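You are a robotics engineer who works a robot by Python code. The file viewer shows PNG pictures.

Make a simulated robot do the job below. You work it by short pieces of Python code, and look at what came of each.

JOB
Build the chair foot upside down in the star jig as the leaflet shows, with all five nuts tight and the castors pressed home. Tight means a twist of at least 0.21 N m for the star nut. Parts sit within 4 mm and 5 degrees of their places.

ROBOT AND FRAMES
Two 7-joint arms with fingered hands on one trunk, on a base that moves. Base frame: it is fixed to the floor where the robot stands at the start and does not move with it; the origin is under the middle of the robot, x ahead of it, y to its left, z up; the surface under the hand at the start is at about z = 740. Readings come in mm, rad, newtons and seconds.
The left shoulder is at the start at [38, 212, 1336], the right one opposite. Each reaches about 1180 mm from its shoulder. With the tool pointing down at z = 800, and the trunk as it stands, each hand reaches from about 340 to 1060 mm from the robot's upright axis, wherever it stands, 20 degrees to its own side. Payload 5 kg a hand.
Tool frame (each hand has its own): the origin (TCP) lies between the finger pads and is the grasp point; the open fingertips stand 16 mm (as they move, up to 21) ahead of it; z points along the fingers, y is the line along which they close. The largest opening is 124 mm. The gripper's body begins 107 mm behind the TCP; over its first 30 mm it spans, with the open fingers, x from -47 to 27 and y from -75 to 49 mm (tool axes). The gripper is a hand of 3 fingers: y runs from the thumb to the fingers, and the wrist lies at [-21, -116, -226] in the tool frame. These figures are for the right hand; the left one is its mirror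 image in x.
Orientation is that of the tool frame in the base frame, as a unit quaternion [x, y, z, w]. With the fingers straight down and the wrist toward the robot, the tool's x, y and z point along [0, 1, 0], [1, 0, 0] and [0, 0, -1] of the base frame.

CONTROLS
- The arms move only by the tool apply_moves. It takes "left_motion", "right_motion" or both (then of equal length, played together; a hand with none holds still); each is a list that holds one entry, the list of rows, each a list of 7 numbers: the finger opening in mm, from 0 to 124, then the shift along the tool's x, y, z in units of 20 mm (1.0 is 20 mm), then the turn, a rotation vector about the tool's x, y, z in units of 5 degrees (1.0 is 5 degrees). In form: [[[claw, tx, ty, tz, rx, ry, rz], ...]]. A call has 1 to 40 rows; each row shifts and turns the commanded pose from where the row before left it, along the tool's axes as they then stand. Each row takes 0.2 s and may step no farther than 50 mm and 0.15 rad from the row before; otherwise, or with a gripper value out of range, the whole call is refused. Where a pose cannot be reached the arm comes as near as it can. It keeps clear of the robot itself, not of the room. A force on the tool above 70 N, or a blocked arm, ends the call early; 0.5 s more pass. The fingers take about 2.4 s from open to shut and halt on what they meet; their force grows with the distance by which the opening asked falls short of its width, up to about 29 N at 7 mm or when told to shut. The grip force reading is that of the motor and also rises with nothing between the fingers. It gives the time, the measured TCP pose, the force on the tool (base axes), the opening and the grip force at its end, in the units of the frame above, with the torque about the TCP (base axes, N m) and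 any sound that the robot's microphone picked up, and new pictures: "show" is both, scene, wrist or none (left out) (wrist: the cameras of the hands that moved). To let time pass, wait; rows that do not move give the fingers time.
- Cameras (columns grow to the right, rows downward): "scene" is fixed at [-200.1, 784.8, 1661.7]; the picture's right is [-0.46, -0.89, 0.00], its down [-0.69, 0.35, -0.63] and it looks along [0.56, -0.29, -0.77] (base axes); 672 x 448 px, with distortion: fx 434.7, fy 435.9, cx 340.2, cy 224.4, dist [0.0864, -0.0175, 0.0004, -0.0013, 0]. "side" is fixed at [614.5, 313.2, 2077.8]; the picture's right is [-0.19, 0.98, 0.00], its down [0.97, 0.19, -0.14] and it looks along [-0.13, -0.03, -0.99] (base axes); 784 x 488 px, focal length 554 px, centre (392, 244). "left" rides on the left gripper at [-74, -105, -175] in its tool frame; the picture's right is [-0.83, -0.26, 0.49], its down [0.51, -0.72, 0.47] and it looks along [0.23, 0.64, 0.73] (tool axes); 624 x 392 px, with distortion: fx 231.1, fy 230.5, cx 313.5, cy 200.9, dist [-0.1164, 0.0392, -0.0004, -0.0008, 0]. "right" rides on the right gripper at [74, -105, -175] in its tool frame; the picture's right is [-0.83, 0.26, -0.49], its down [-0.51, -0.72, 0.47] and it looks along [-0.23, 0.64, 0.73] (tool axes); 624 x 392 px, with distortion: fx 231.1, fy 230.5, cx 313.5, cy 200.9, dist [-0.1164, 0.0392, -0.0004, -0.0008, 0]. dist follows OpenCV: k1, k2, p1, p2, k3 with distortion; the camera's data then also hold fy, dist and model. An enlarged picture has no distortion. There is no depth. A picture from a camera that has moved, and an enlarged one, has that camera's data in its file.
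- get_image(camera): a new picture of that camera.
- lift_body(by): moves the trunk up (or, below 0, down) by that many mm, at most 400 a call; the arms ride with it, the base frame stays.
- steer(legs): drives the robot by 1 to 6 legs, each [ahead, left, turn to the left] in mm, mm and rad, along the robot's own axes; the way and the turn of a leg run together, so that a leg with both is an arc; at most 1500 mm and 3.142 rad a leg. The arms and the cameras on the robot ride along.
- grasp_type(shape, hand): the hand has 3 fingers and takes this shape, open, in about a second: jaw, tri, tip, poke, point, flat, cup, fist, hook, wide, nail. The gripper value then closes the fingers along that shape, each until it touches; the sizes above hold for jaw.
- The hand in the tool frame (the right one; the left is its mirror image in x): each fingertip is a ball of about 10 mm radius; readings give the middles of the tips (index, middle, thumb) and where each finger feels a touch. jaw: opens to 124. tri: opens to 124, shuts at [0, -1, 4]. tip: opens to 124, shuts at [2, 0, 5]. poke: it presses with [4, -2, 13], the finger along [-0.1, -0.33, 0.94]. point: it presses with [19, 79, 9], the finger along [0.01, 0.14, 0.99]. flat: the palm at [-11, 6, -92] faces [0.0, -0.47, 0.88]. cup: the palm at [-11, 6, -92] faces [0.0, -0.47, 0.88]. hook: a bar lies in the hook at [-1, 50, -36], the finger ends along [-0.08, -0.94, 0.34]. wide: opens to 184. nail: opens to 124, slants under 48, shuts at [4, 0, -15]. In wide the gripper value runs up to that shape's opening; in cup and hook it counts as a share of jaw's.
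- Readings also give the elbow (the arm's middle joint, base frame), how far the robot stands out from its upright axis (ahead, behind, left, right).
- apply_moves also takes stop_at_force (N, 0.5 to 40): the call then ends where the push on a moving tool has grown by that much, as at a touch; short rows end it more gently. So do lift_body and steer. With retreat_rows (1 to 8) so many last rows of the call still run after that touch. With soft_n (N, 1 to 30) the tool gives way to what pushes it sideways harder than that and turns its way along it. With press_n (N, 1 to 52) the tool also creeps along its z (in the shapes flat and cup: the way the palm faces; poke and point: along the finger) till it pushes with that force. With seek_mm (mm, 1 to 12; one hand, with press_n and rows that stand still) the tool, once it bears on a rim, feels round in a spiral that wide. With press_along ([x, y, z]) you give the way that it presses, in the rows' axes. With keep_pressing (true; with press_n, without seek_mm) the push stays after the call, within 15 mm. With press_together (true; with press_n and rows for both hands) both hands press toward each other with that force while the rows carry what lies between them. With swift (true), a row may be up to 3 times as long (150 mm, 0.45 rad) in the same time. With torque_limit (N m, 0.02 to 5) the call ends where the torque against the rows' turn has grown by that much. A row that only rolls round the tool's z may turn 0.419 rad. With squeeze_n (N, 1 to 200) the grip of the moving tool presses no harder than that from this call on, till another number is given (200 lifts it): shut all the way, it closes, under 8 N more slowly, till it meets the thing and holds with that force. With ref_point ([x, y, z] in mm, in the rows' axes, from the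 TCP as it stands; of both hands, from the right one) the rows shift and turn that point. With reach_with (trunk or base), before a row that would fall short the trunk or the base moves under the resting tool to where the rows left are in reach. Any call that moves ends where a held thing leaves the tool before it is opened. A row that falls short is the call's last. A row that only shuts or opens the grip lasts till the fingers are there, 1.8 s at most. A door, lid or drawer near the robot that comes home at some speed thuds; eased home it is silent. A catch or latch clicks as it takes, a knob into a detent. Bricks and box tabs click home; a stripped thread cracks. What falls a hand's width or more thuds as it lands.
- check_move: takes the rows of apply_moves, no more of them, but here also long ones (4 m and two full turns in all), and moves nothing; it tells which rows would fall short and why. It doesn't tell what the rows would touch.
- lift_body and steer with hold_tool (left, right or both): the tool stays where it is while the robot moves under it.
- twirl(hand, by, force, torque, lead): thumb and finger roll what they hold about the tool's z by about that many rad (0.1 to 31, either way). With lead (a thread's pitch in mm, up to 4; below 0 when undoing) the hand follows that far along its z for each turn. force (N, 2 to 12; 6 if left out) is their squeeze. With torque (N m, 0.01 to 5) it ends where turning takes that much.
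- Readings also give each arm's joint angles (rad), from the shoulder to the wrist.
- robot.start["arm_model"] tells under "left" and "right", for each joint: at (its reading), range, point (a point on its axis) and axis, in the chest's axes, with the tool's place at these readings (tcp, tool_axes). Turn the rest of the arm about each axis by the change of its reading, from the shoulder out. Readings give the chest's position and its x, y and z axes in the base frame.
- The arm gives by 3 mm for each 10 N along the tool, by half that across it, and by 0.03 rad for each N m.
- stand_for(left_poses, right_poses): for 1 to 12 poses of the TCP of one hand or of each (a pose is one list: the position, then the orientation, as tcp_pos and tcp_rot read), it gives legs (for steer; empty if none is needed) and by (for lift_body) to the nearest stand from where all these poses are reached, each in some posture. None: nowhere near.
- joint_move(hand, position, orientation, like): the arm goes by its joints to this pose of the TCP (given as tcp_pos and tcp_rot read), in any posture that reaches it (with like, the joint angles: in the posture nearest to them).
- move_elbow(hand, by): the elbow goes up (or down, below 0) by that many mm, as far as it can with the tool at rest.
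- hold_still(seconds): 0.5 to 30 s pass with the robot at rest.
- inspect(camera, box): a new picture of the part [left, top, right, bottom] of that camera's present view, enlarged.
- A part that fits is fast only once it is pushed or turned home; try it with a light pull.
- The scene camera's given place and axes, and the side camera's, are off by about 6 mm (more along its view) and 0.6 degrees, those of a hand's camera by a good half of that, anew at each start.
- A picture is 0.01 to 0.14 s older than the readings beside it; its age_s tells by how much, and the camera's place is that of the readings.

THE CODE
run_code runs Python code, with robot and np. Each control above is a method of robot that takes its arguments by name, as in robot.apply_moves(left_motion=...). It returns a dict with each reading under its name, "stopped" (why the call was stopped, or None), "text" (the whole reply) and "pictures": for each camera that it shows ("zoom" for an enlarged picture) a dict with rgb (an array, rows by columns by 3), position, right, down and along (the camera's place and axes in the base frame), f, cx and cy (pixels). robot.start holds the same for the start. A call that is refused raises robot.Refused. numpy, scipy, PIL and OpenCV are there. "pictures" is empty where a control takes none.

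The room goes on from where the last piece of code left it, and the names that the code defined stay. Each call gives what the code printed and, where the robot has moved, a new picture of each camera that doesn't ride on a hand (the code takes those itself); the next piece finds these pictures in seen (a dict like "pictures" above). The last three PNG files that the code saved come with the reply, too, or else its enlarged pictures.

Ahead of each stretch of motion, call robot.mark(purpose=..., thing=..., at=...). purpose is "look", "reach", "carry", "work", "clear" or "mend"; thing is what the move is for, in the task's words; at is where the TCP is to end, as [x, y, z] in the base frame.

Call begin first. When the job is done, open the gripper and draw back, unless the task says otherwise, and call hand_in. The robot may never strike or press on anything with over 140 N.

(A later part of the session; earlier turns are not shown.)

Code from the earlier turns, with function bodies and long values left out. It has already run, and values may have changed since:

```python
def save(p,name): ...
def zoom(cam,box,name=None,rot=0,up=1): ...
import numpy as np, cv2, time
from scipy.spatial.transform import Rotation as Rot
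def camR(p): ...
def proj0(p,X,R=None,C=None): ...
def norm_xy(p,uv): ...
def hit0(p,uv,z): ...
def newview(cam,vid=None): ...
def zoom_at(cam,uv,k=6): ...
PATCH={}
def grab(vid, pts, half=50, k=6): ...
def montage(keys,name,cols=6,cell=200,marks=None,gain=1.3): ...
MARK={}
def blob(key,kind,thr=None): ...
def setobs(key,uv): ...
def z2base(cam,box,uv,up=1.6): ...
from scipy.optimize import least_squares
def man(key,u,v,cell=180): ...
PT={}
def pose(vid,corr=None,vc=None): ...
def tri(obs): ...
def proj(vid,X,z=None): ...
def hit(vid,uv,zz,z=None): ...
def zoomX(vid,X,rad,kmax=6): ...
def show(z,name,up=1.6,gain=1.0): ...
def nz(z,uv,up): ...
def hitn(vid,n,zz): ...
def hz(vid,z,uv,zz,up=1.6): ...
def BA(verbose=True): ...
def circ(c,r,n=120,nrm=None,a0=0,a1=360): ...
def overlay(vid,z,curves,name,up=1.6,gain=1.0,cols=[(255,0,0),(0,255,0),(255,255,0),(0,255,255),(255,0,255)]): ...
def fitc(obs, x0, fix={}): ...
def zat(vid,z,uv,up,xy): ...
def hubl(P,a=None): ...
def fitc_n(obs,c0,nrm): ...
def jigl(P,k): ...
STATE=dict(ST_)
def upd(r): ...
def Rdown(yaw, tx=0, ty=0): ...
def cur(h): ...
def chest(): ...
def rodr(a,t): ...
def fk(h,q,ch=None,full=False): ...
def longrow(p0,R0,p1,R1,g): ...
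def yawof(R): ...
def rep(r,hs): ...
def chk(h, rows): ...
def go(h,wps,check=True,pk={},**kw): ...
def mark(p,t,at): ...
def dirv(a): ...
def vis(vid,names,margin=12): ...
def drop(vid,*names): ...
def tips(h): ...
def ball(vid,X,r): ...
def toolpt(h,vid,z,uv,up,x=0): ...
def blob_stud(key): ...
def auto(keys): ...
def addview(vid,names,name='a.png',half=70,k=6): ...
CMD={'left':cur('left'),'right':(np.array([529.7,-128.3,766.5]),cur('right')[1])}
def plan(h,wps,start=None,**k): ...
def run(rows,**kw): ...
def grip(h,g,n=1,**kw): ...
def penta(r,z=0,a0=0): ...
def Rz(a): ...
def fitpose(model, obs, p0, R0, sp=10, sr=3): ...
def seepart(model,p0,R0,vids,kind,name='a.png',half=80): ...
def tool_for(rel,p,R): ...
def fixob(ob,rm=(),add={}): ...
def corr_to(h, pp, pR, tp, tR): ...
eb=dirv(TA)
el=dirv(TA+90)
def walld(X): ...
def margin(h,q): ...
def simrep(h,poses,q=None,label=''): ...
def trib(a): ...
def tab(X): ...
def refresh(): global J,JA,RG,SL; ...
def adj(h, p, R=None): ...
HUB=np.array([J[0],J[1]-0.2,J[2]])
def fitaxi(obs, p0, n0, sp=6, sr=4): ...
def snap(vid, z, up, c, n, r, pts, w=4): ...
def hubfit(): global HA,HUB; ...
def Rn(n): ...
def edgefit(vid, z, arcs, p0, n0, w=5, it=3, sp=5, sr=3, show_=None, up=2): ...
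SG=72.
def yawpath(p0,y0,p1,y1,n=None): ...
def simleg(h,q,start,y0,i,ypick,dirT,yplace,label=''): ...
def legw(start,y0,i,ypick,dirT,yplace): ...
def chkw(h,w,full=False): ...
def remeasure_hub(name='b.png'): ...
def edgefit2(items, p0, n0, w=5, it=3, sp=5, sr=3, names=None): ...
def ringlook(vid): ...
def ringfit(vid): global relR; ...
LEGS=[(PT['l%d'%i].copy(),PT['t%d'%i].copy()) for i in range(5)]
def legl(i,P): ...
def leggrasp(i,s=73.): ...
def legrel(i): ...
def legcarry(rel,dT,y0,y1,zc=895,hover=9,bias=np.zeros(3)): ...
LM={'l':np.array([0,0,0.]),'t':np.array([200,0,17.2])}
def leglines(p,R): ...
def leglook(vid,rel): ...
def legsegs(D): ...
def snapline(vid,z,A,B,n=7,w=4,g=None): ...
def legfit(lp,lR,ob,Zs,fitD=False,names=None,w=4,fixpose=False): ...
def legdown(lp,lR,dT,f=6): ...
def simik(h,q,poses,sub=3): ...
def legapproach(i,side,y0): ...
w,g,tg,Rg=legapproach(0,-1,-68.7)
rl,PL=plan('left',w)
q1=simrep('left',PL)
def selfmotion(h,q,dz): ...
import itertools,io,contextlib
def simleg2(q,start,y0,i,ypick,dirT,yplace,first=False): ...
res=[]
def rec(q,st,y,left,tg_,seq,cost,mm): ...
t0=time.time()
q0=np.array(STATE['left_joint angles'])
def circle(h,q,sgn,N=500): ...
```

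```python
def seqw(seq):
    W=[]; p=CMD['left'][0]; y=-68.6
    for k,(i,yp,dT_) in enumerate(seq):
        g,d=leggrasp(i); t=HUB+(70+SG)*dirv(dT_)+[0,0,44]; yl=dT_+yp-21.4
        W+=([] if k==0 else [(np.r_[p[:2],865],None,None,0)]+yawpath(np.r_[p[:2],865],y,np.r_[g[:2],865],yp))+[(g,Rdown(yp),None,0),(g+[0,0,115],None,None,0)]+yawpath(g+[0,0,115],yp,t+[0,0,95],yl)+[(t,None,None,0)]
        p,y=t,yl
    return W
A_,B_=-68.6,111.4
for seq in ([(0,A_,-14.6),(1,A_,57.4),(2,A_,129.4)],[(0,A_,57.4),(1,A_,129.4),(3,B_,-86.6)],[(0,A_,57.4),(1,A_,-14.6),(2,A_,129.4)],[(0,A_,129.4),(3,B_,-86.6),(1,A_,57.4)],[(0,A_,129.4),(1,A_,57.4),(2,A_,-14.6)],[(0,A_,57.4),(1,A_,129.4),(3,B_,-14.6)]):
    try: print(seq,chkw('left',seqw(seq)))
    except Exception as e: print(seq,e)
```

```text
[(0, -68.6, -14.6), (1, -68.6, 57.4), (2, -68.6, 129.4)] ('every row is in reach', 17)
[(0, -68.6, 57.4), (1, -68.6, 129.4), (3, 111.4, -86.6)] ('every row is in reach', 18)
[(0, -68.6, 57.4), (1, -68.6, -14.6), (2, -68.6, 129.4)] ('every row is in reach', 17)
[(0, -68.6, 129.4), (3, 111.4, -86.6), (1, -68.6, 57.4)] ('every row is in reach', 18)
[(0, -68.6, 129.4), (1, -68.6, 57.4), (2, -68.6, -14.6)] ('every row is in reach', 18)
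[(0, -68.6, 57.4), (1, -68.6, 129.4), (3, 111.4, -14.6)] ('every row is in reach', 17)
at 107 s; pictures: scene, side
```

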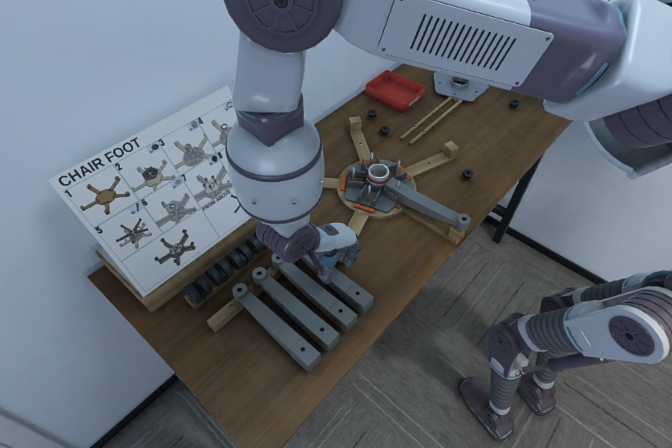

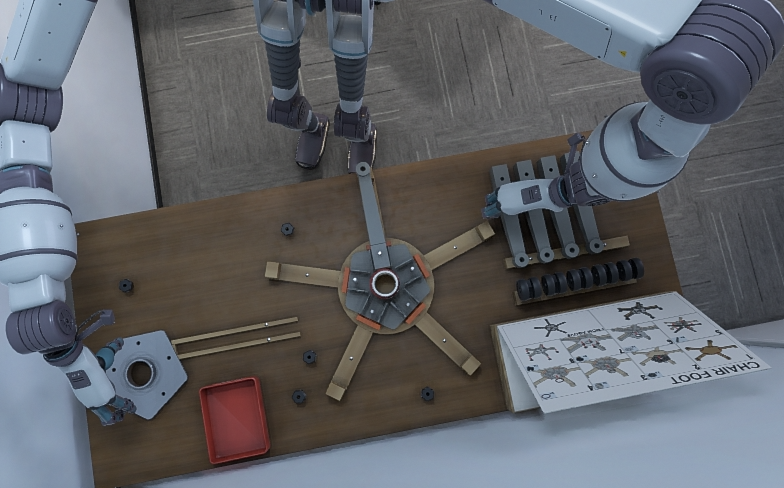

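```python
def legpick(i,side):
    g,d=leggrasp(i,71 if side<0 else 75); pm,Rm=cur('left'); loc=Rm.T@(g-pm); th=STATE['left_fingertips'][2][1]; print('leg in tool',loc,'thumb',th)
    p,R=CMD['left']; t=p+R@np.array([loc[0],loc[1]-(th+28.0),0])-[0,0,pm[2]-776.5]
    mark('reach','leg',t)
    r=go('left',[(t+[0,0,17],None,44,4),(t,None,44)],pk=dict(v=8),stop_at_force=6)
    if r['stopped']: return None
    r=run({'left':[[0,0,-0.1,0,0,0,0]]+[[0,0,0,0,0,0,0]]*3},squeeze_n=28)
    if r['left_grip_force']<20: r=grip('left',0,2)
    print(STATE['left_fingertips']); rel=legrel(i); T=STATE['left_fingertips']; yc=((T[0][1]+T[1][1])/2+T[2][1])/2+0.5
    c=rel[0]+rel[1]@[73,0,0]; rel=(rel[0]+[0,yc-c[1],0],rel[1]); print('rel',rel[0]); return rel
def legmeasure(vid,rel,rm=()):
    p,R=cur('left'); lp,lR=p+R@rel[0],R@rel[1]; newview('left',vid)
    ob=seepart(LM,lp,lR,['side','scene',vid],'hole',name='c.png'); return lp,lR,ob
rel=legpick(0,-1)
if rel is not None and STATE['left_grip_force']>20:
    dT=HA; w,tp,tR=legcarry(rel,dT,-68.6,dT-90)
    rl,PL=plan('left',w,v=38,w=0.13); t=chk('left',rl); print(t); simrep('left',PL)
    mark('carry','leg',tp)
    if 'every' in t:
        r=run({'left':rl}); lp,lR,ob=legmeasure('L10',rel)
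        overlay('side',zoomX('side',lp,60),leglines(lp,lR),'a.png'); overlay('scene',zoomX('scene',lp+lR@[70,0,0],130),leglines(lp,lR),'b.png')
```

```text
leg in tool [ 2.69 -6.65 29.21] thumb -33.2
STOPPED: stopped in row 6 (left hand): the force on the tool changed by as much as was asked; the commanded pose now lies on the row's line, as far along as the tool got
left t 109.6 p [301.2 540.5 777.8] yaw -68.80 z [-0.02  0.11] F [-6.8, 0.4, -1.1] T [0.01, 0.0, -0.24] gap 43.0 grip 0.1 q [-0.67  2.12 -0.5   1.87  0.79  0.62  0.06] el [246.2, 631.3, 1446.2]
  | left_touch: [-, [24.8, 54.0, -7.2], -] | left joints allow a turn about the tool's z of: [3.84, -1.745] | stopped in row 6 (left hand): the force on the tool changed by as much as was asked; the commanded pose now lies on the row's line, as far along as the tool got
at 110 s; pictures: scene, side
```

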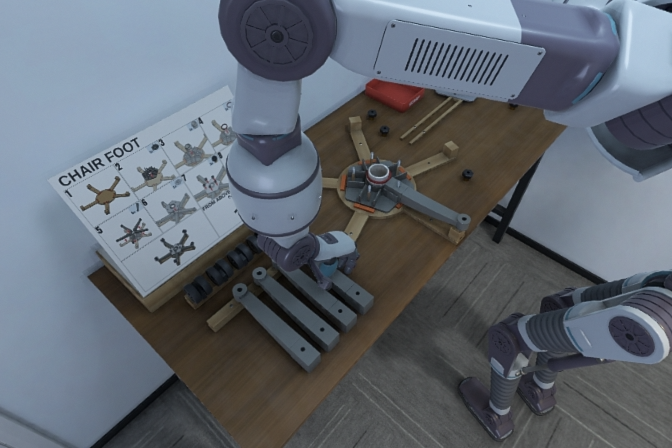

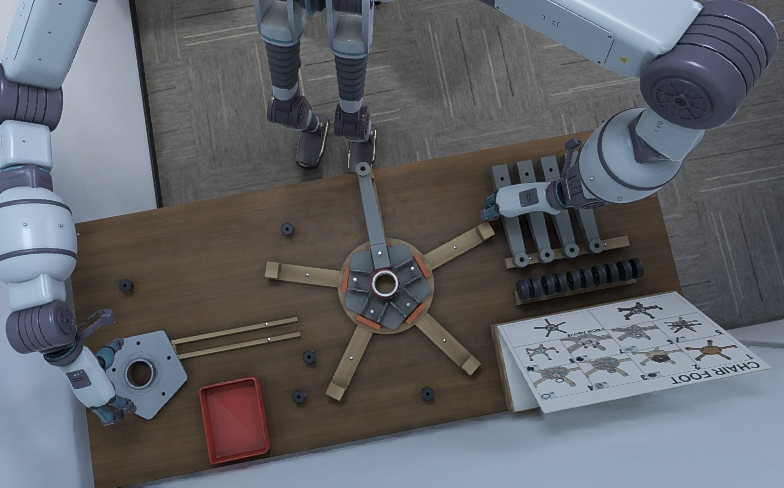

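```python
r=run({'left':[[44,-0.16,0,0,0,0,0],[0,0,-0.1,0,0,0,0]]+[[0,0,0,0,0,0,0]]*3},squeeze_n=28)
if r['left_grip_force']<20: r=grip('left',0,2)
def getrel(i):
    print(STATE['left_fingertips']); rel=legrel(i); T=STATE['left_fingertips']; yc=((T[0][1]+T[1][1])/2+T[2][1])/2+0.5
    c=rel[0]+rel[1]@[73,0,0]; rel=(rel[0]+[0,yc-c[1],0],rel[1]); print('rel',rel[0]); return rel
rel=getrel(0)
show(zoomX('scene',cur('left')[0],90),'a.png',1.8,1.2)
```

```text
left t 111.1 p [301.5 542.5 779.4] yaw -68.55 z [-0.02  0.11] F [0.4, 0.1, -0.1] T [-0.05, 0.01, 0.04] gap 27.9 grip 28.0 q [-0.67  2.11 -0.5   1.87  0.8   0.62  0.06] el [247.2, 630.6, 1446.9]
  | left_mean force: [0.27, -0.06, 0.3] | left_touch: [[-8.8, 14.3, 5.0], [15.3, 13.1, 4.6], [-0.6, -21.8, 3.1]] | right_mean force: [-0.03, -0.11, -0.02] | left joints allow a turn about the tool's z of: [3.84, -1.745]
[[-8.8, 19.3, 5.6], [15.0, 19.8, 5.3], [0.2, -29.0, 3.5]]
rel [-69.24  -4.33  -0.49]
at 111 s; pictures: scene, side, a.png
```

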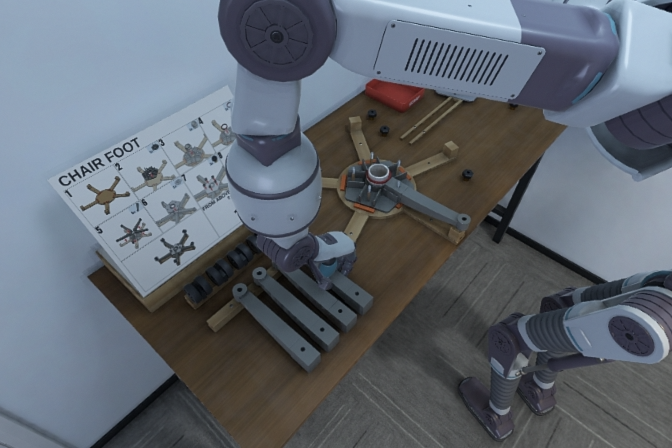

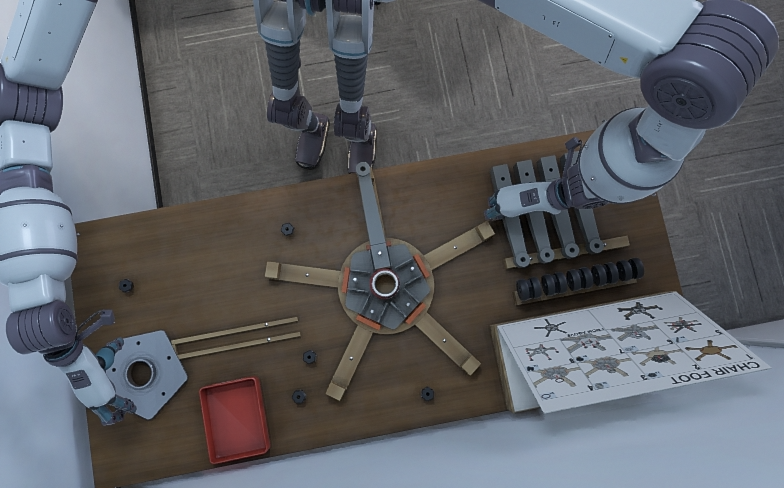

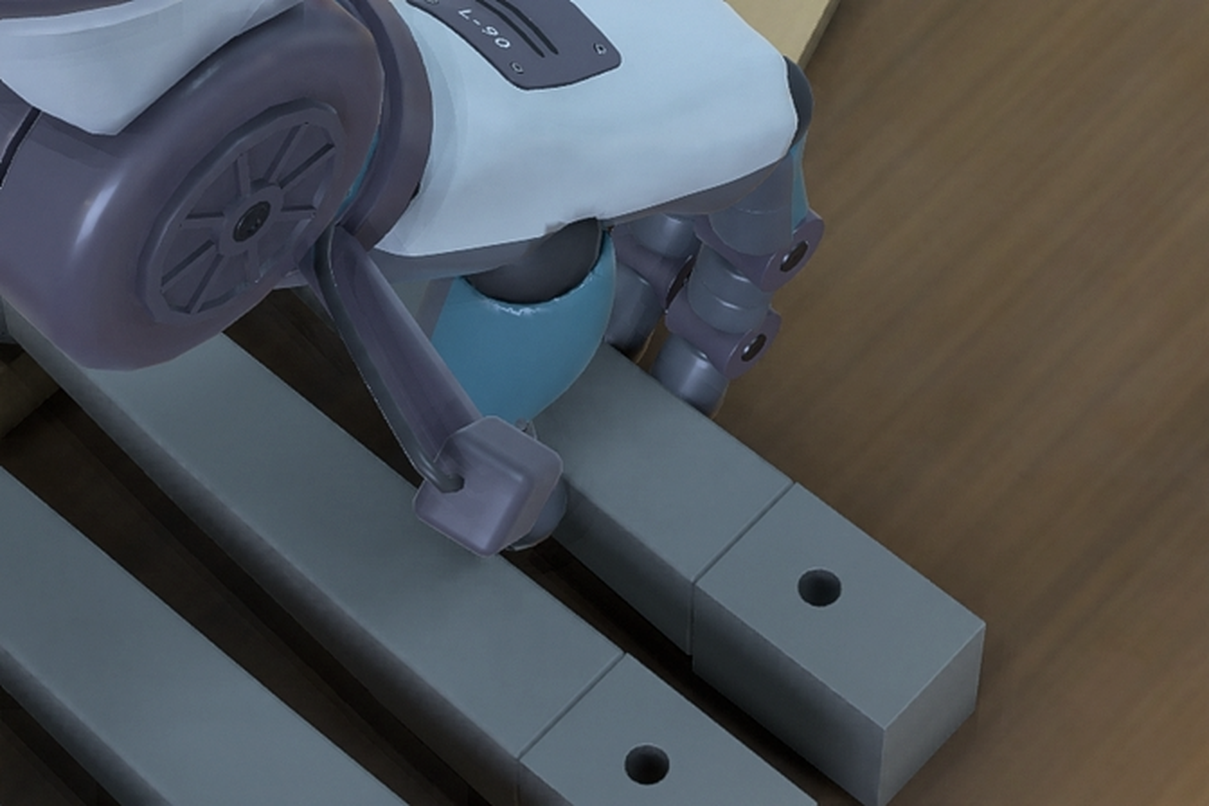

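```python
def leafd(X):
    b,l,z=tab(X)[0]; # distance to the leaflet (board and its stand)
    db=(136+max(0,z-808)*156/256-b)*(0.854 if z>808 else 1); dl=max(228-l,l-655,0); dz=max(z-1066,0)
    return np.sqrt(max(db,0)**2+dl**2+dz**2)
def handpts(h,p,R):
    s=1 if h=='right' else -1
    return [(p+R@np.array(x,float),r) for x,r in [((0,55,-25),30),((0,-45,-25),18),((-8*s,10,-100),45),((-15*s,-60,-160),45),((-21*s,-116,-226),60),((74*s,-105,-175),22)]]
def clearance(h,P,rel=None):
    m=(1e9,None); o=simik(h,STATE[h+'_joint angles'],P)
    for k,(q,x) in enumerate(zip(P,o)):
        pts=handpts(h,q[0],q[1])+[(x[1][3]+(x[1][5]-x[1][3])*t,75) for t in(0,.3,.6)]
        if rel is not None: pts+=[(q[0]+q[1]@(rel[0]+rel[1]@np.array(v,float)),22) for v in[(200,0,0),(-20,0,-25)]]
        for j,(X,r) in enumerate(pts):
            for nm,d in(('leaflet',leafd(X)),('side',walld(X)[0]),('back',walld(X)[1])):
                if d-r<m[0]: m=(round(d-r),nm,j,k)
    return m
dT=HA; w,tp,tR=legcarry(rel,dT,-68.6,dT-90)
w=[w[0],((w[0][0]+w[1][0])/2-75*eb-25*el,Rdown(-52),None,90)]+w[1:]
rl,PL=plan('left',w,v=38,w=0.13); t=chk('left',rl); c=clearance('left',PL,rel); print(t,c); simrep('left',PL)
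mark('carry','leg',tp)
if 'every' in t and c[0]>20:
    r=run({'left':rl}); lp,lR,ob=legmeasure('L10',rel)
    overlay('side',zoomX('side',lp,60),leglines(lp,lR),'a.png'); overlay('scene',zoomX('scene',lp+lR@[70,0,0],130),leglines(lp,lR),'b.png')
```

```text
every row is in reach (35, 'leaflet', 9, 11)
 side wall: elbow 1172 wrist 980; back wall wrist 297; elbow zmin 1417; joint margin 0.26 (j2); err 0.0 end q [-0.81  2.07  0.33  1.84  1.36 -0.1   0.28] elbow [ 263.  627. 1417.]
left t 115.2 p [617.1 407.2 864.7] yaw -32.36 z [-0.06  0.1 ] F [0.4, -0.5, -2.1] T [-0.03, 0.0, -0.01] gap 23.6 grip 28.7 q [-0.79  2.08  0.31  1.84  1.38 -0.08  0.27] el [271.1, 622.6, 1421.1]
  | left_touch: [[-8.3, 14.3, 5.2], [15.2, 13.3, 4.6], [0.3, -20.6, 3.1]] | left joints allow a turn about the tool's z of: [0.0, 0.0]
at 115 s; pictures: scene, side, c.png, a.png, b.png
```

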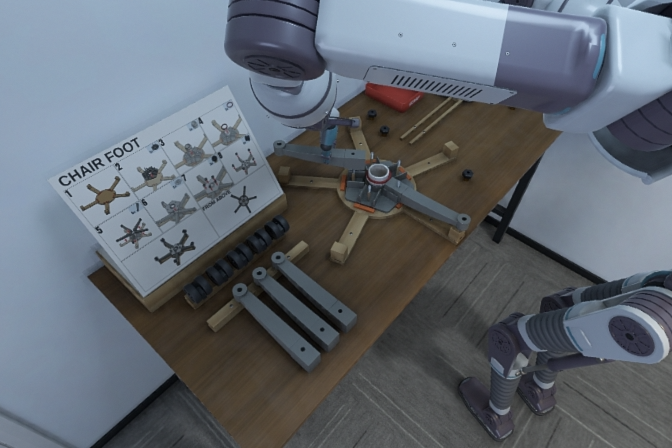

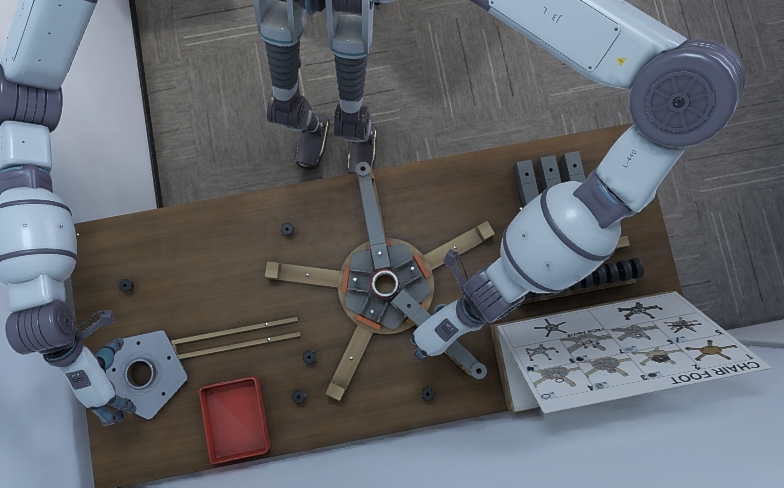

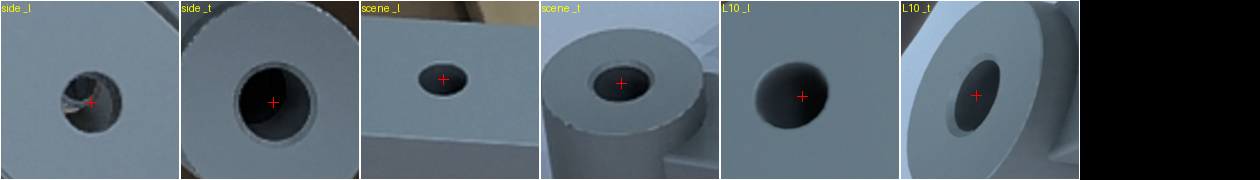

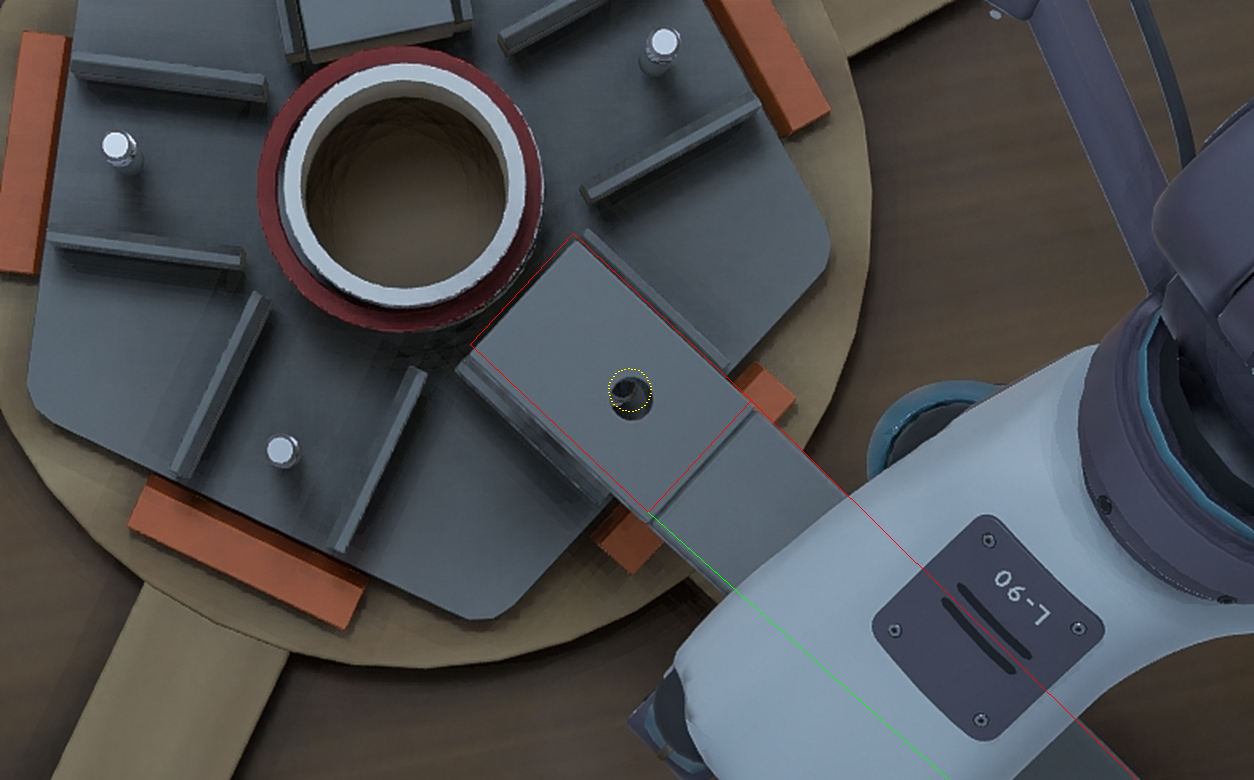

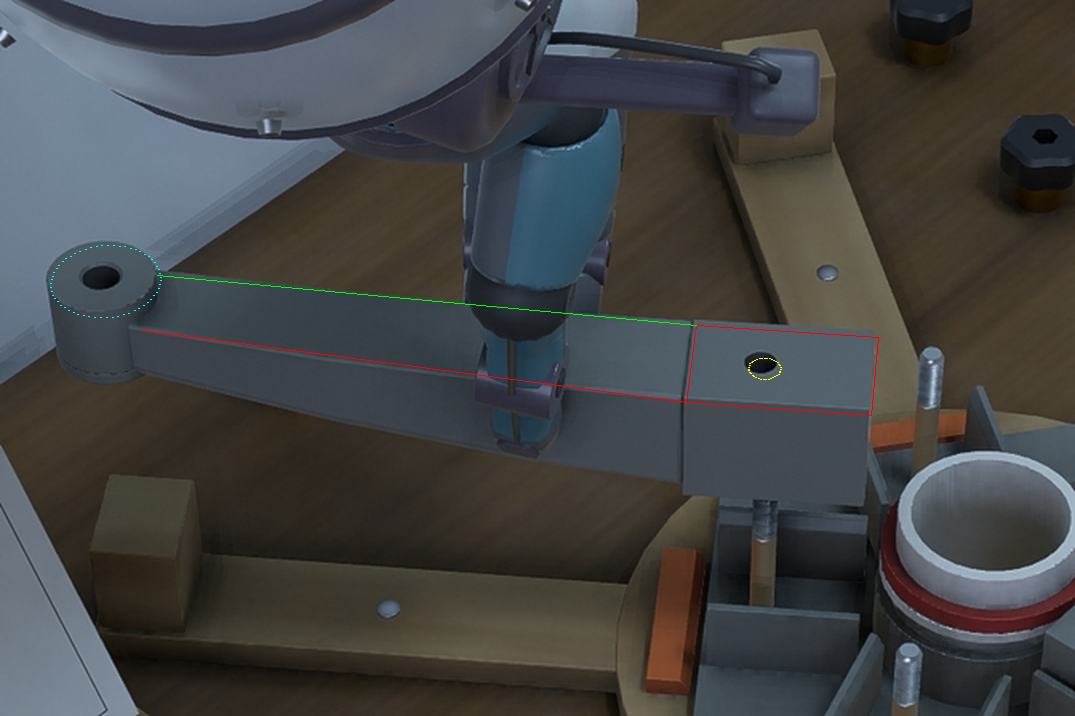

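```python
def hubupdate(name=None):
    global HUB,HA
    nm=['v%d'%i for i in range(5)]; K=grab('side',vis('side',nm),half=30); V={}
    for k in K:
        uv=blob_stud(k); MARK.pop(k,None)
        if uv is None: continue
        P=PATCH[k]; X=hitn('side',np.array([(uv[0]+0.5-P['cx'])/P['f'],(uv[1]+0.5-P['cy'])/P['f']]),818.0)
        if np.linalg.norm(X-PT[k[1]])<3.5: V[int(k[1][1])]=X; MARK[k]=uv
    if name: montage(K,name,cols=5,cell=180,marks=MARK)
    best=None
    for m in range(len(V),1,-1):
        for sub in itertools.combinations(V,m):
            s=least_squares(lambda x:np.concatenate([(np.r_[x[:2],0]+70.04*dirv(x[2]-72-72*i)-V[i])[:2] for i in sub]),[*HUB[:2],HA])
            if np.abs(s.fun).max()<0.2 and(best is None or s.cost<best[0].cost): best=(s,sub)
        if best: break
    if best is None: print('hub not measured'); return
    x=best[0].x; HUB=np.r_[x[:2],752.]; HA=x[2]
    for i in range(5): PT['v%d'%i]=HUB+70.04*dirv(HA-72-72*i)+[0,0,66]
    print('hub',HUB,'%.2f'%HA,best[1])
hubupdate(); dT=HA
ob=fixob(ob,[('L10','t')],{('L10','l'):(71,95)})
lp2,lR2,_=legfit(lp,lR,ob,{v:zoomX(v,lp-[0,0,15],40) for v in('side','scene')},names=['a.png','b.png'])
print('bottom of hole',lp2-40*lR2[:,2],'stud',HUB+70*dirv(dT))
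a,Ra=corr_to('left',lp2,lR2,np.r_[(HUB+70*dirv(dT))[:2],861],Rz(dT)); rl,PL=plan('left',[(a,Ra,None,1.5),(a-[0,0,64],Ra,None)],v=6,acc=0.5); simrep('left',PL)
print(np.array([x[0] for x in simik('left',STATE['left_joint angles'],PL)])[::2])
```

```text
hub [536.47 291.5  752.  ] 57.41 (0, 1, 2, 3)
holes res 2.4 edges 55 inl 43 p [578.21 351.53 866.29] dir 57.66 pitch(tip up) -0.16 roll 0.12 
bottom of hole [578.08 351.48 826.29] stud [574.18 350.47 752.  ]
 side wall: elbow 1211 wrist 981; back wall wrist 299; elbow zmin 1346; joint margin 0.05 (j1); err 0.0 end q [-1.1   2.01  0.59  1.77  1.12 -0.12  0.4 ] elbow [ 262.  635. 1346.]
[[-0.8   2.05  0.33  1.85  1.34 -0.11  0.28]
 [-0.86  2.03  0.39  1.84  1.29 -0.12  0.31]
 [-0.91  2.02  0.43  1.83  1.25 -0.12  0.33]
 [-0.96  2.02  0.47  1.81  1.21 -0.12  0.35]
 [-1.01  2.01  0.52  1.8   1.18 -0.12  0.37]
 [-1.06  2.01  0.56  1.78  1.15 -0.12  0.39]
 [-1.1   2.01  0.59  1.77  1.12 -0.12  0.4 ]]
at 115 s; pictures: a.png, b.png
```

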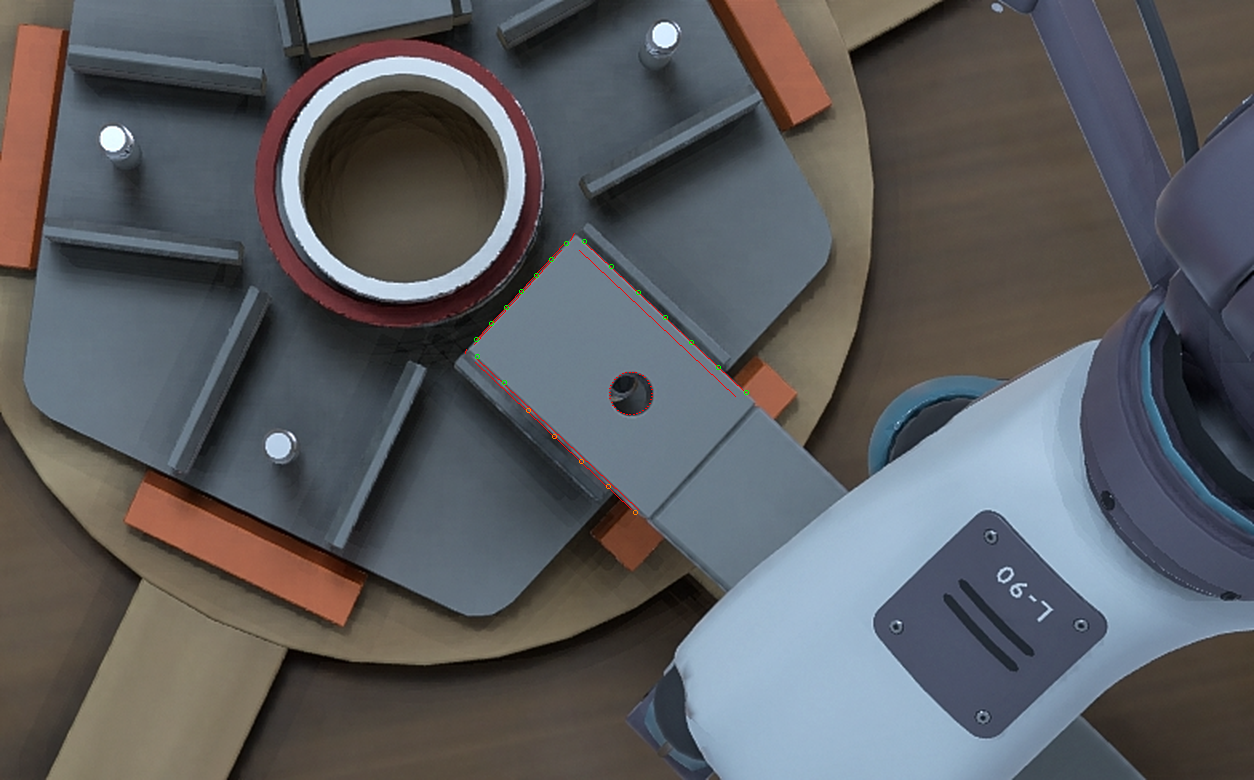

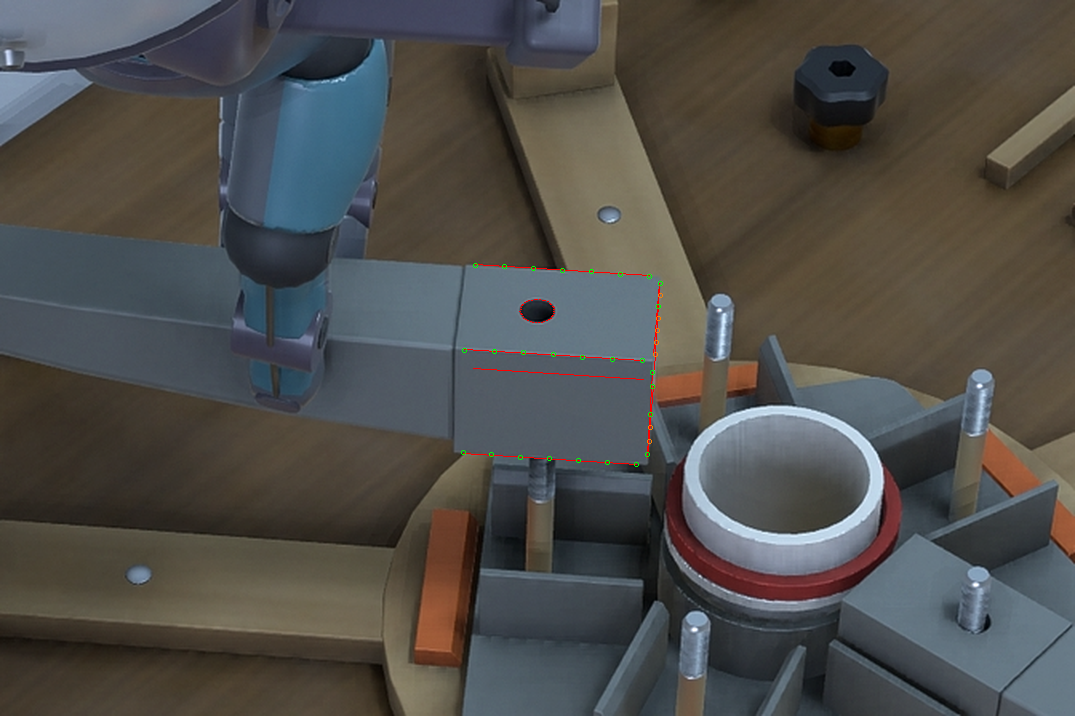

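```python
def legfinish(lp2,lR2,dT):
    global rel
    p,R=cur('left'); rel=(R.T@(lp2-p),R.T@lR2)
    r=legdown(lp2,lR2,dT)
    p,R=cur('left'); X=p+R@rel[0]; print('leg now',X,'stud',HUB+70*dirv(dT))
    show(zoomX('scene',HUB+130*dirv(dT)+[0,0,40],160),'a.png',1.8,1.2); show(zoomX('side',HUB+70*dirv(dT)+[0,0,40],40),'b.png',1.6,1.2)
    return X
X=legfinish(lp2,lR2,dT)
```

```text
left t 118.9 p [614.1 407.2 799.2] yaw -32.36 z [0. 0.] F [-0.5, -0.4, 1.2] T [-0.04, -0.06, -0.01] gap 23.7 grip 28.1 q [-1.09  2.03  0.56  1.76  1.12 -0.1   0.42] el [265.3, 635.1, 1352.8]
  | left_touch: [[-8.5, 13.6, 4.9], [15.2, 13.1, 5.3], [-0.3, -20.2, 3.0]] | left joints allow a turn about the tool's z of: [0.0, 0.0]
leg now [575.21 351.53 800.85] stud [574.18 350.47 752.  ]
at 119 s; pictures: scene, side, a.png, b.png
```

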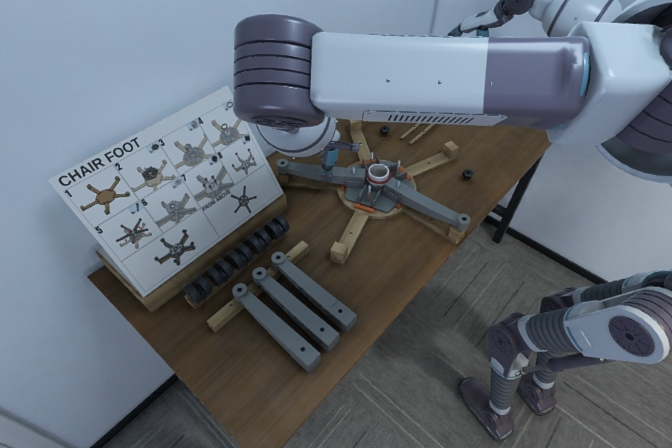

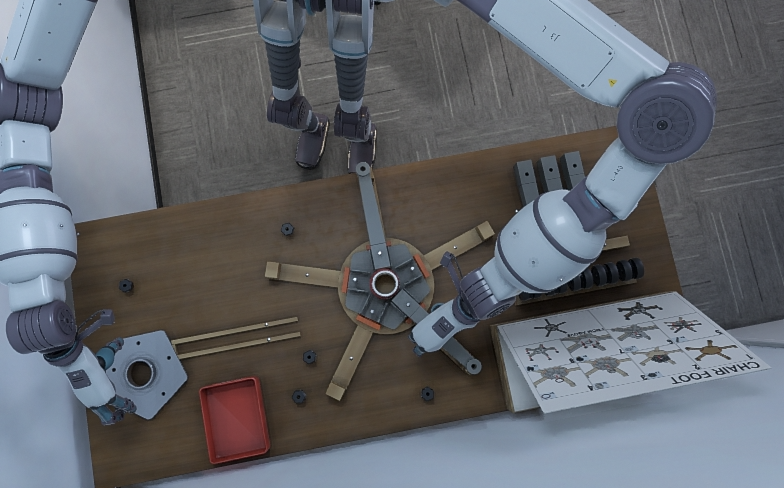

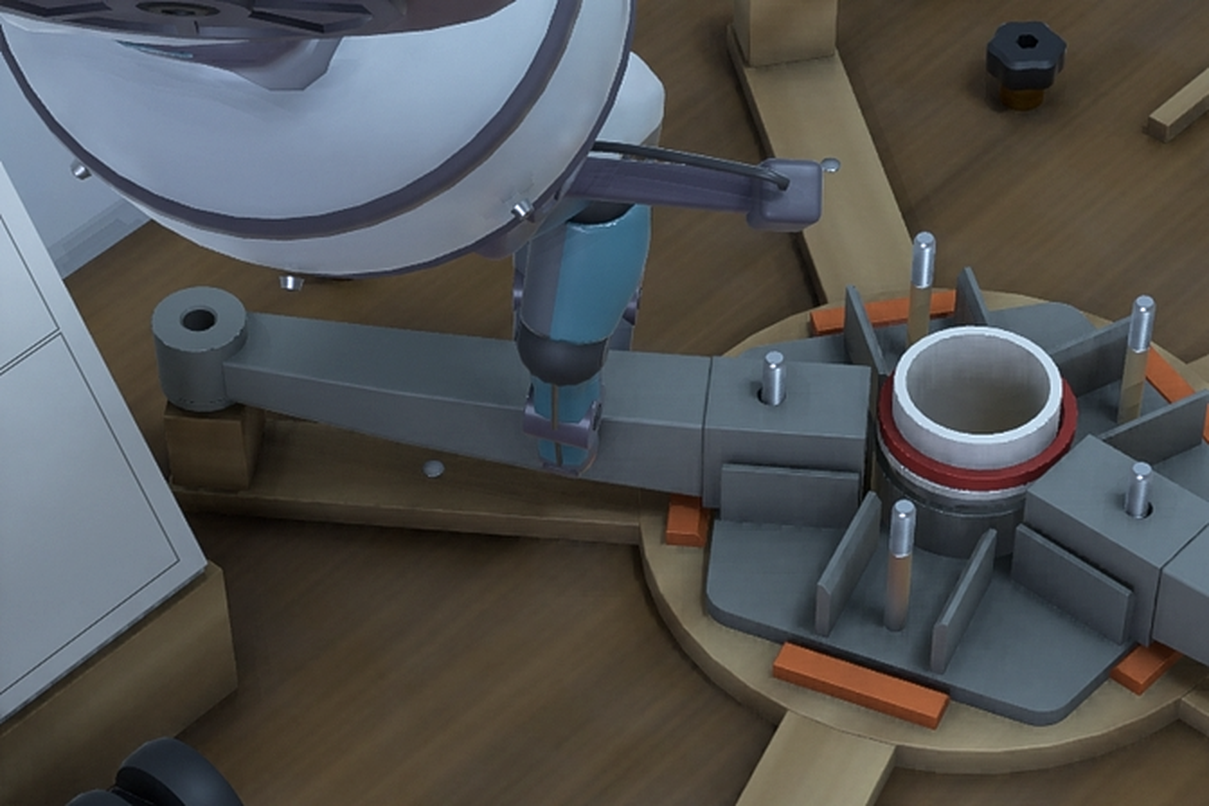

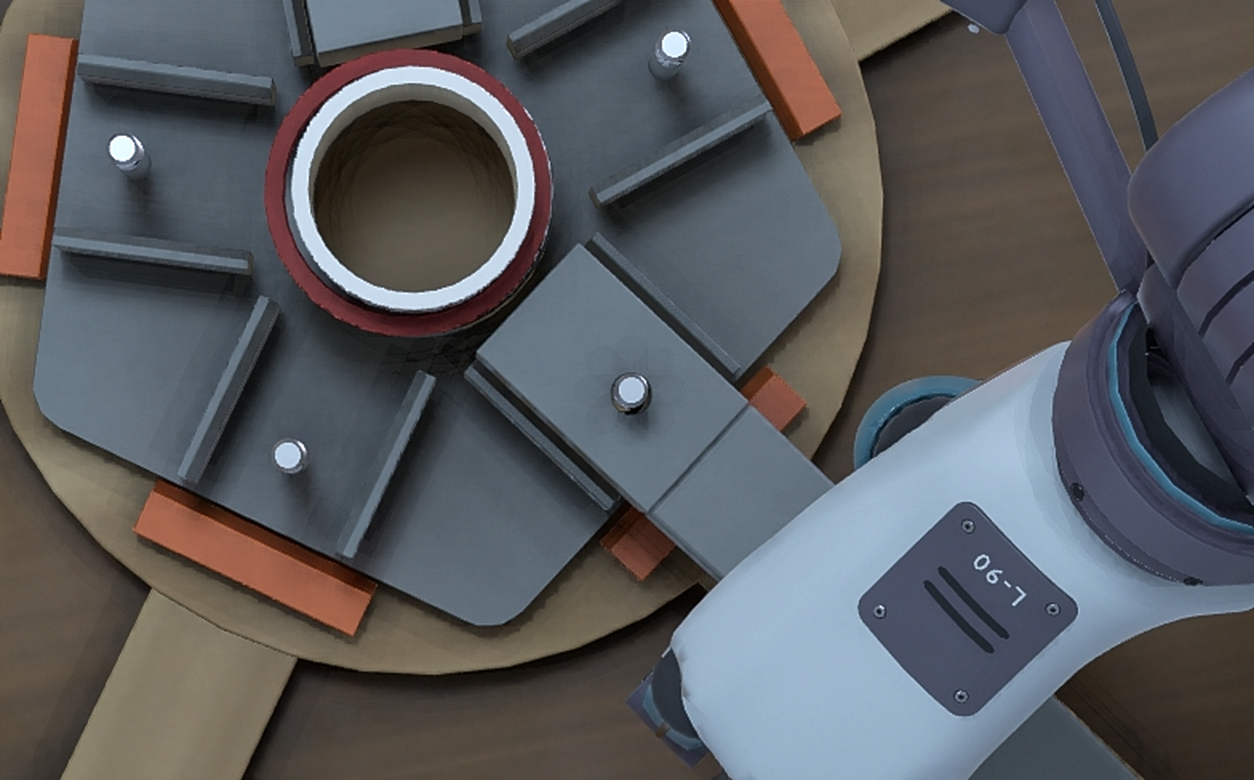

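```python
def legnext(i,side,y0,via=None):
    p,R=CMD['left']; mark('clear','leg',p+[0,0,60]); r=grip('left',48,1)
    w,g,tg,Rg=legapproach(i,side,y0)
    if via is not None: w=[w[0],via]+w[1:]
    rl,PL=plan('left',w); t=chk('left',rl); c=clearance('left',PL); print(t,c); simrep('left',PL)
    if 'every' not in t or c[0]<20: return False
    mark('reach','leg',tg+[0,0,28]); r=run({'left':rl}); return not r['stopped']
def legcheck(i):
    a,b=LEGS[i]; ob=seepart(LM,a,Rz(np.degrees(np.arctan2(*(b-a)[1::-1]))),['side'],'hole',name='c.png')
    for v,n,xy in ob: X0=a if n=='l' else b; print(n,'moved',hitn('side',xy,X0[2])-X0)
legcheck(1); legcheck(2)
ok=legnext(1,-1,-32.4)
```

```text
l moved [-0.32  0.79 -0.  ]
l moved [-0.12  0.1   0.  ]
left t 120.9 p [613.8 407.  799.2] yaw -32.36 z [-0.06  0.1 ] F [-0.3, 0.7, -0.6] T [-0.01, -0.02, 0.04] gap 47.3 grip 0.0 q [-1.08  2.03  0.56  1.76  1.13 -0.11  0.42] el [270.3, 633.9, 1351.0]
  | left_mean force: [0.17, -0.29, 0.45] | right_mean force: [-0.03, 0.18, 0.06] | left joints allow a turn about the tool's z of: [0.0, 0.0]
every row is in reach (110, 'leaflet', 1, 0)
 side wall: elbow 1158 wrist 981; back wall wrist 301; elbow zmin 1360; joint margin 0.11 (j1); err 0.0 end q [-0.59  2.13 -0.65  1.81  0.74  0.75  0.09] elbow [ 237.  628. 1465.]
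left t 124.2 p [285.8 599.4 804.6] yaw -68.32 z [ 0.02 -0.11] F [0.3, -0.6, -0.4] T [-0.04, -0.02, -0.01] gap 43.7 grip 0.2 q [-0.55  2.1  -0.65  1.79  0.67  0.73  0.15] el [222.4, 636.1, 1462.9]
  | left joints allow a turn about the tool's z of: [3.665, -1.745]
at 124 s; pictures: scene, side, c.png
```

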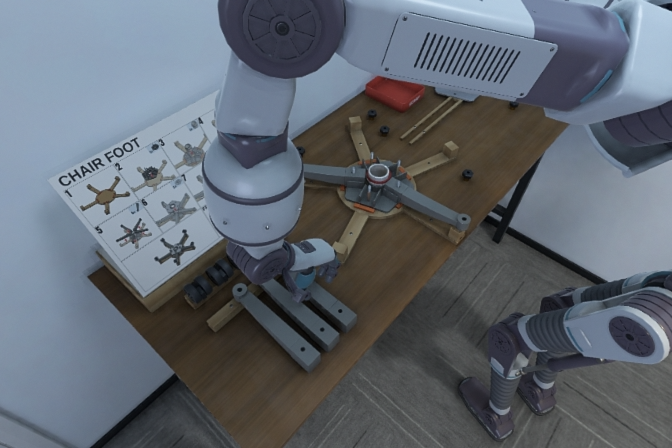

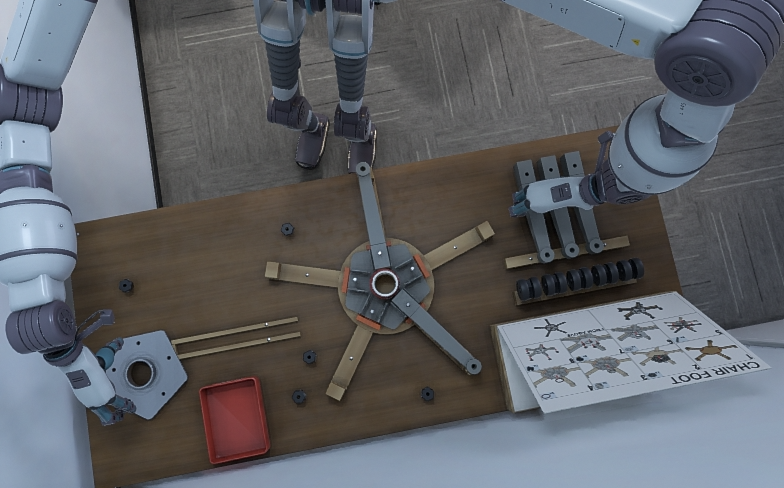

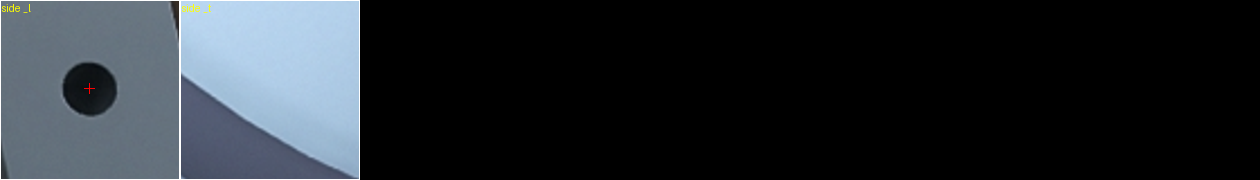

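```python
LEGS[1]=(LEGS[1][0]+[-0.3,0.8,0],LEGS[1][1])
rel=legpick(1,-1)
hubupdate()
dT=HA+72; tp,tR=tool_for(rel,np.r_[(HUB+70*dirv(dT))[:2],867],Rz(dT)); p,R=CMD['left']
def qtrace(P):
    o=simik('left',STATE['left_joint angles'],P); Q=np.array([x[0] for x in o]); return Q,max(x[2] for x in o),o[-1][1][3]
VAR={}
for f,ym in ((0.5,-15),(0.9,-60),(0.9,-35),(0.2,-10),(0.1,20),(0.6,-50)):
  for off in (0,60):
    a=np.r_[p[:2],895]; b=np.r_[tp[:2],895]
    w=[(a,None,None,55),(a+(b-a)*f+off*dirv(-20),Rdown(ym),None,60),(b,tR,None,25),(tp,tR,None)]
    rl,PL=plan('left',w,v=38,w=0.13); Q,e,E=qtrace(PL); VAR[(f,ym,off)]=(rl,PL)
    print(f,ym,off,'err %.1f'%e,'len %.1f'%np.abs(np.diff(Q,axis=0)).sum(),'max step %.2f'%np.abs(np.diff(Q,axis=0)).max(),Q[-1],E.round(),clearance('left',PL,rel),chk('left',rl)[:30])
```

```text
leg in tool [-4.35 -3.88 28.09] thumb -33.3
left t 126.1 p [283.2 593.6 776. ] yaw -68.32 z [ 0.02 -0.11] F [0.7, 0.2, 0.1] T [0.02, 0.04, -0.01] gap 43.7 grip 0.0 q [-0.62  2.05 -0.57  1.77  0.67  0.69  0.14] el [217.4, 647.5, 1437.2]
  | left_touch: [-, -, [-0.1, -22.6, 3.9]] | left joints allow a turn about the tool's z of: [3.665, -1.745]
left t 127.3 p [280.9 594.7 775.4] yaw -68.32 z [ 0.04 -0.23] F [0.0, 0.3, 0.7] T [-0.02, -0.02, -0.02] gap 28.4 grip 28.4 q [-0.62  2.05 -0.58  1.76  0.66  0.7   0.14] el [214.6, 646.1, 1442.7]
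  | left_mean force: [0.19, -0.78, 0.05] | left_touch: [[-8.1, 11.0, 4.7], [15.1, 9.7, 5.5], [0.1, -23.9, 2.9]] | right_mean force: [0.13, 0.05, 0.12] | left joints allow a turn about the tool's z of: [3.665, -1.745]
[[-8.3, 17.5, 5.2], [16.6, 18.0, 4.7], [0.1, -31.8, 2.5]]
rel [-69.07  -7.21  -4.43]
hub [536.52 291.51 752.  ] 57.41 (0, 1, 2, 3, 4)
0.5 -15 0 err 146.2 len 8.9 max step 0.50 [-0.69  2.44 -0.52  2.37  2.84  1.01  0.11] [ 348.  534. 1512.] (100, 'leaflet', 9, 1) every row is in reach
0.5 -15 60 err 171.4 len 8.9 max step 0.66 [-0.65  2.42 -0.61  2.37  2.74  1.    0.15] [ 334.  543. 1519.] (100, 'leaflet', 9, 1) every row is in reach
0.9 -60 0 err 0.1 len 10.0 max step 0.36 [ 0.66  1.39 -1.01  2.35  0.33 -1.41  1.85] [  98.  678. 1236.] (83, 'leaflet', 9, 9) every row is in reach
0.9 -60 60 err 0.3 len 9.9 max step 0.29 [ 0.23  1.29 -0.52  2.35  0.3  -1.45  1.7 ] [  61.  667. 1184.] (62, 'leaflet', 9, 11) every row is in reach
0.9 -35 0 err 3.1 len 10.1 max step 0.56 [ 0.82  1.41 -1.19  2.35  0.34 -1.39  1.88] [ 107.  679. 1248.] (99, 'leaflet', 9, 8) every row is in reach
0.9 -35 60 err 0.1 len 9.2 max step 0.36 [ 0.28  1.31 -0.58  2.35  0.31 -1.44  1.73] [  68.  669. 1194.] (66, 'leaflet', 9, 9) every row is in reach
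0.2 -10 0 err 174.0 len 8.4 max step 0.36 [-0.64  2.39 -0.61  2.37  2.74  1.01  0.12] [ 325.  553. 1516.] (100, 'leaflet', 9, 1) every row is in reach
0.2 -10 60 err 157.1 len 8.7 max step 0.43 [-0.67  2.41 -0.55  2.37  2.81  1.02  0.09] [ 335.  547. 1511.] (100, 'leaflet', 9, 1) every row is in reach
0.1 20 0 err 179.5 len 7.9 max step 0.42 [-0.64  2.4  -0.63  2.37  2.72  1.01  0.14] [ 325.  552. 1518.] (100, 'leaflet', 9, 1) every row is in reach
0.1 20 60 err 147.5 len 8.3 max step 0.39 [-0.68  2.44 -0.52  2.37  2.84  1.01  0.11] [ 347.  535. 1512.] (100, 'leaflet', 9, 1) every row is in reach
0.6 -50 0 err 35.8 len 11.0 max step 1.02 [ 1.28  1.42 -1.68  2.35  0.35 -1.37  1.96] [ 128.  680. 1274.] (100, 'leaflet', 9, 1) every row is in reach
0.6 -50 60 err 0.7 len 10.1 max step 0.45 [ 0.79  1.4  -1.15  2.35  0.34 -1.4   1.87] [ 105.  679. 1246.] (77, 'leaflet', 9, 8) every row is in reach
at 127 s; pictures: scene, side, 491_zoom.png, 492_zoom.png, 493_zoom.png
```

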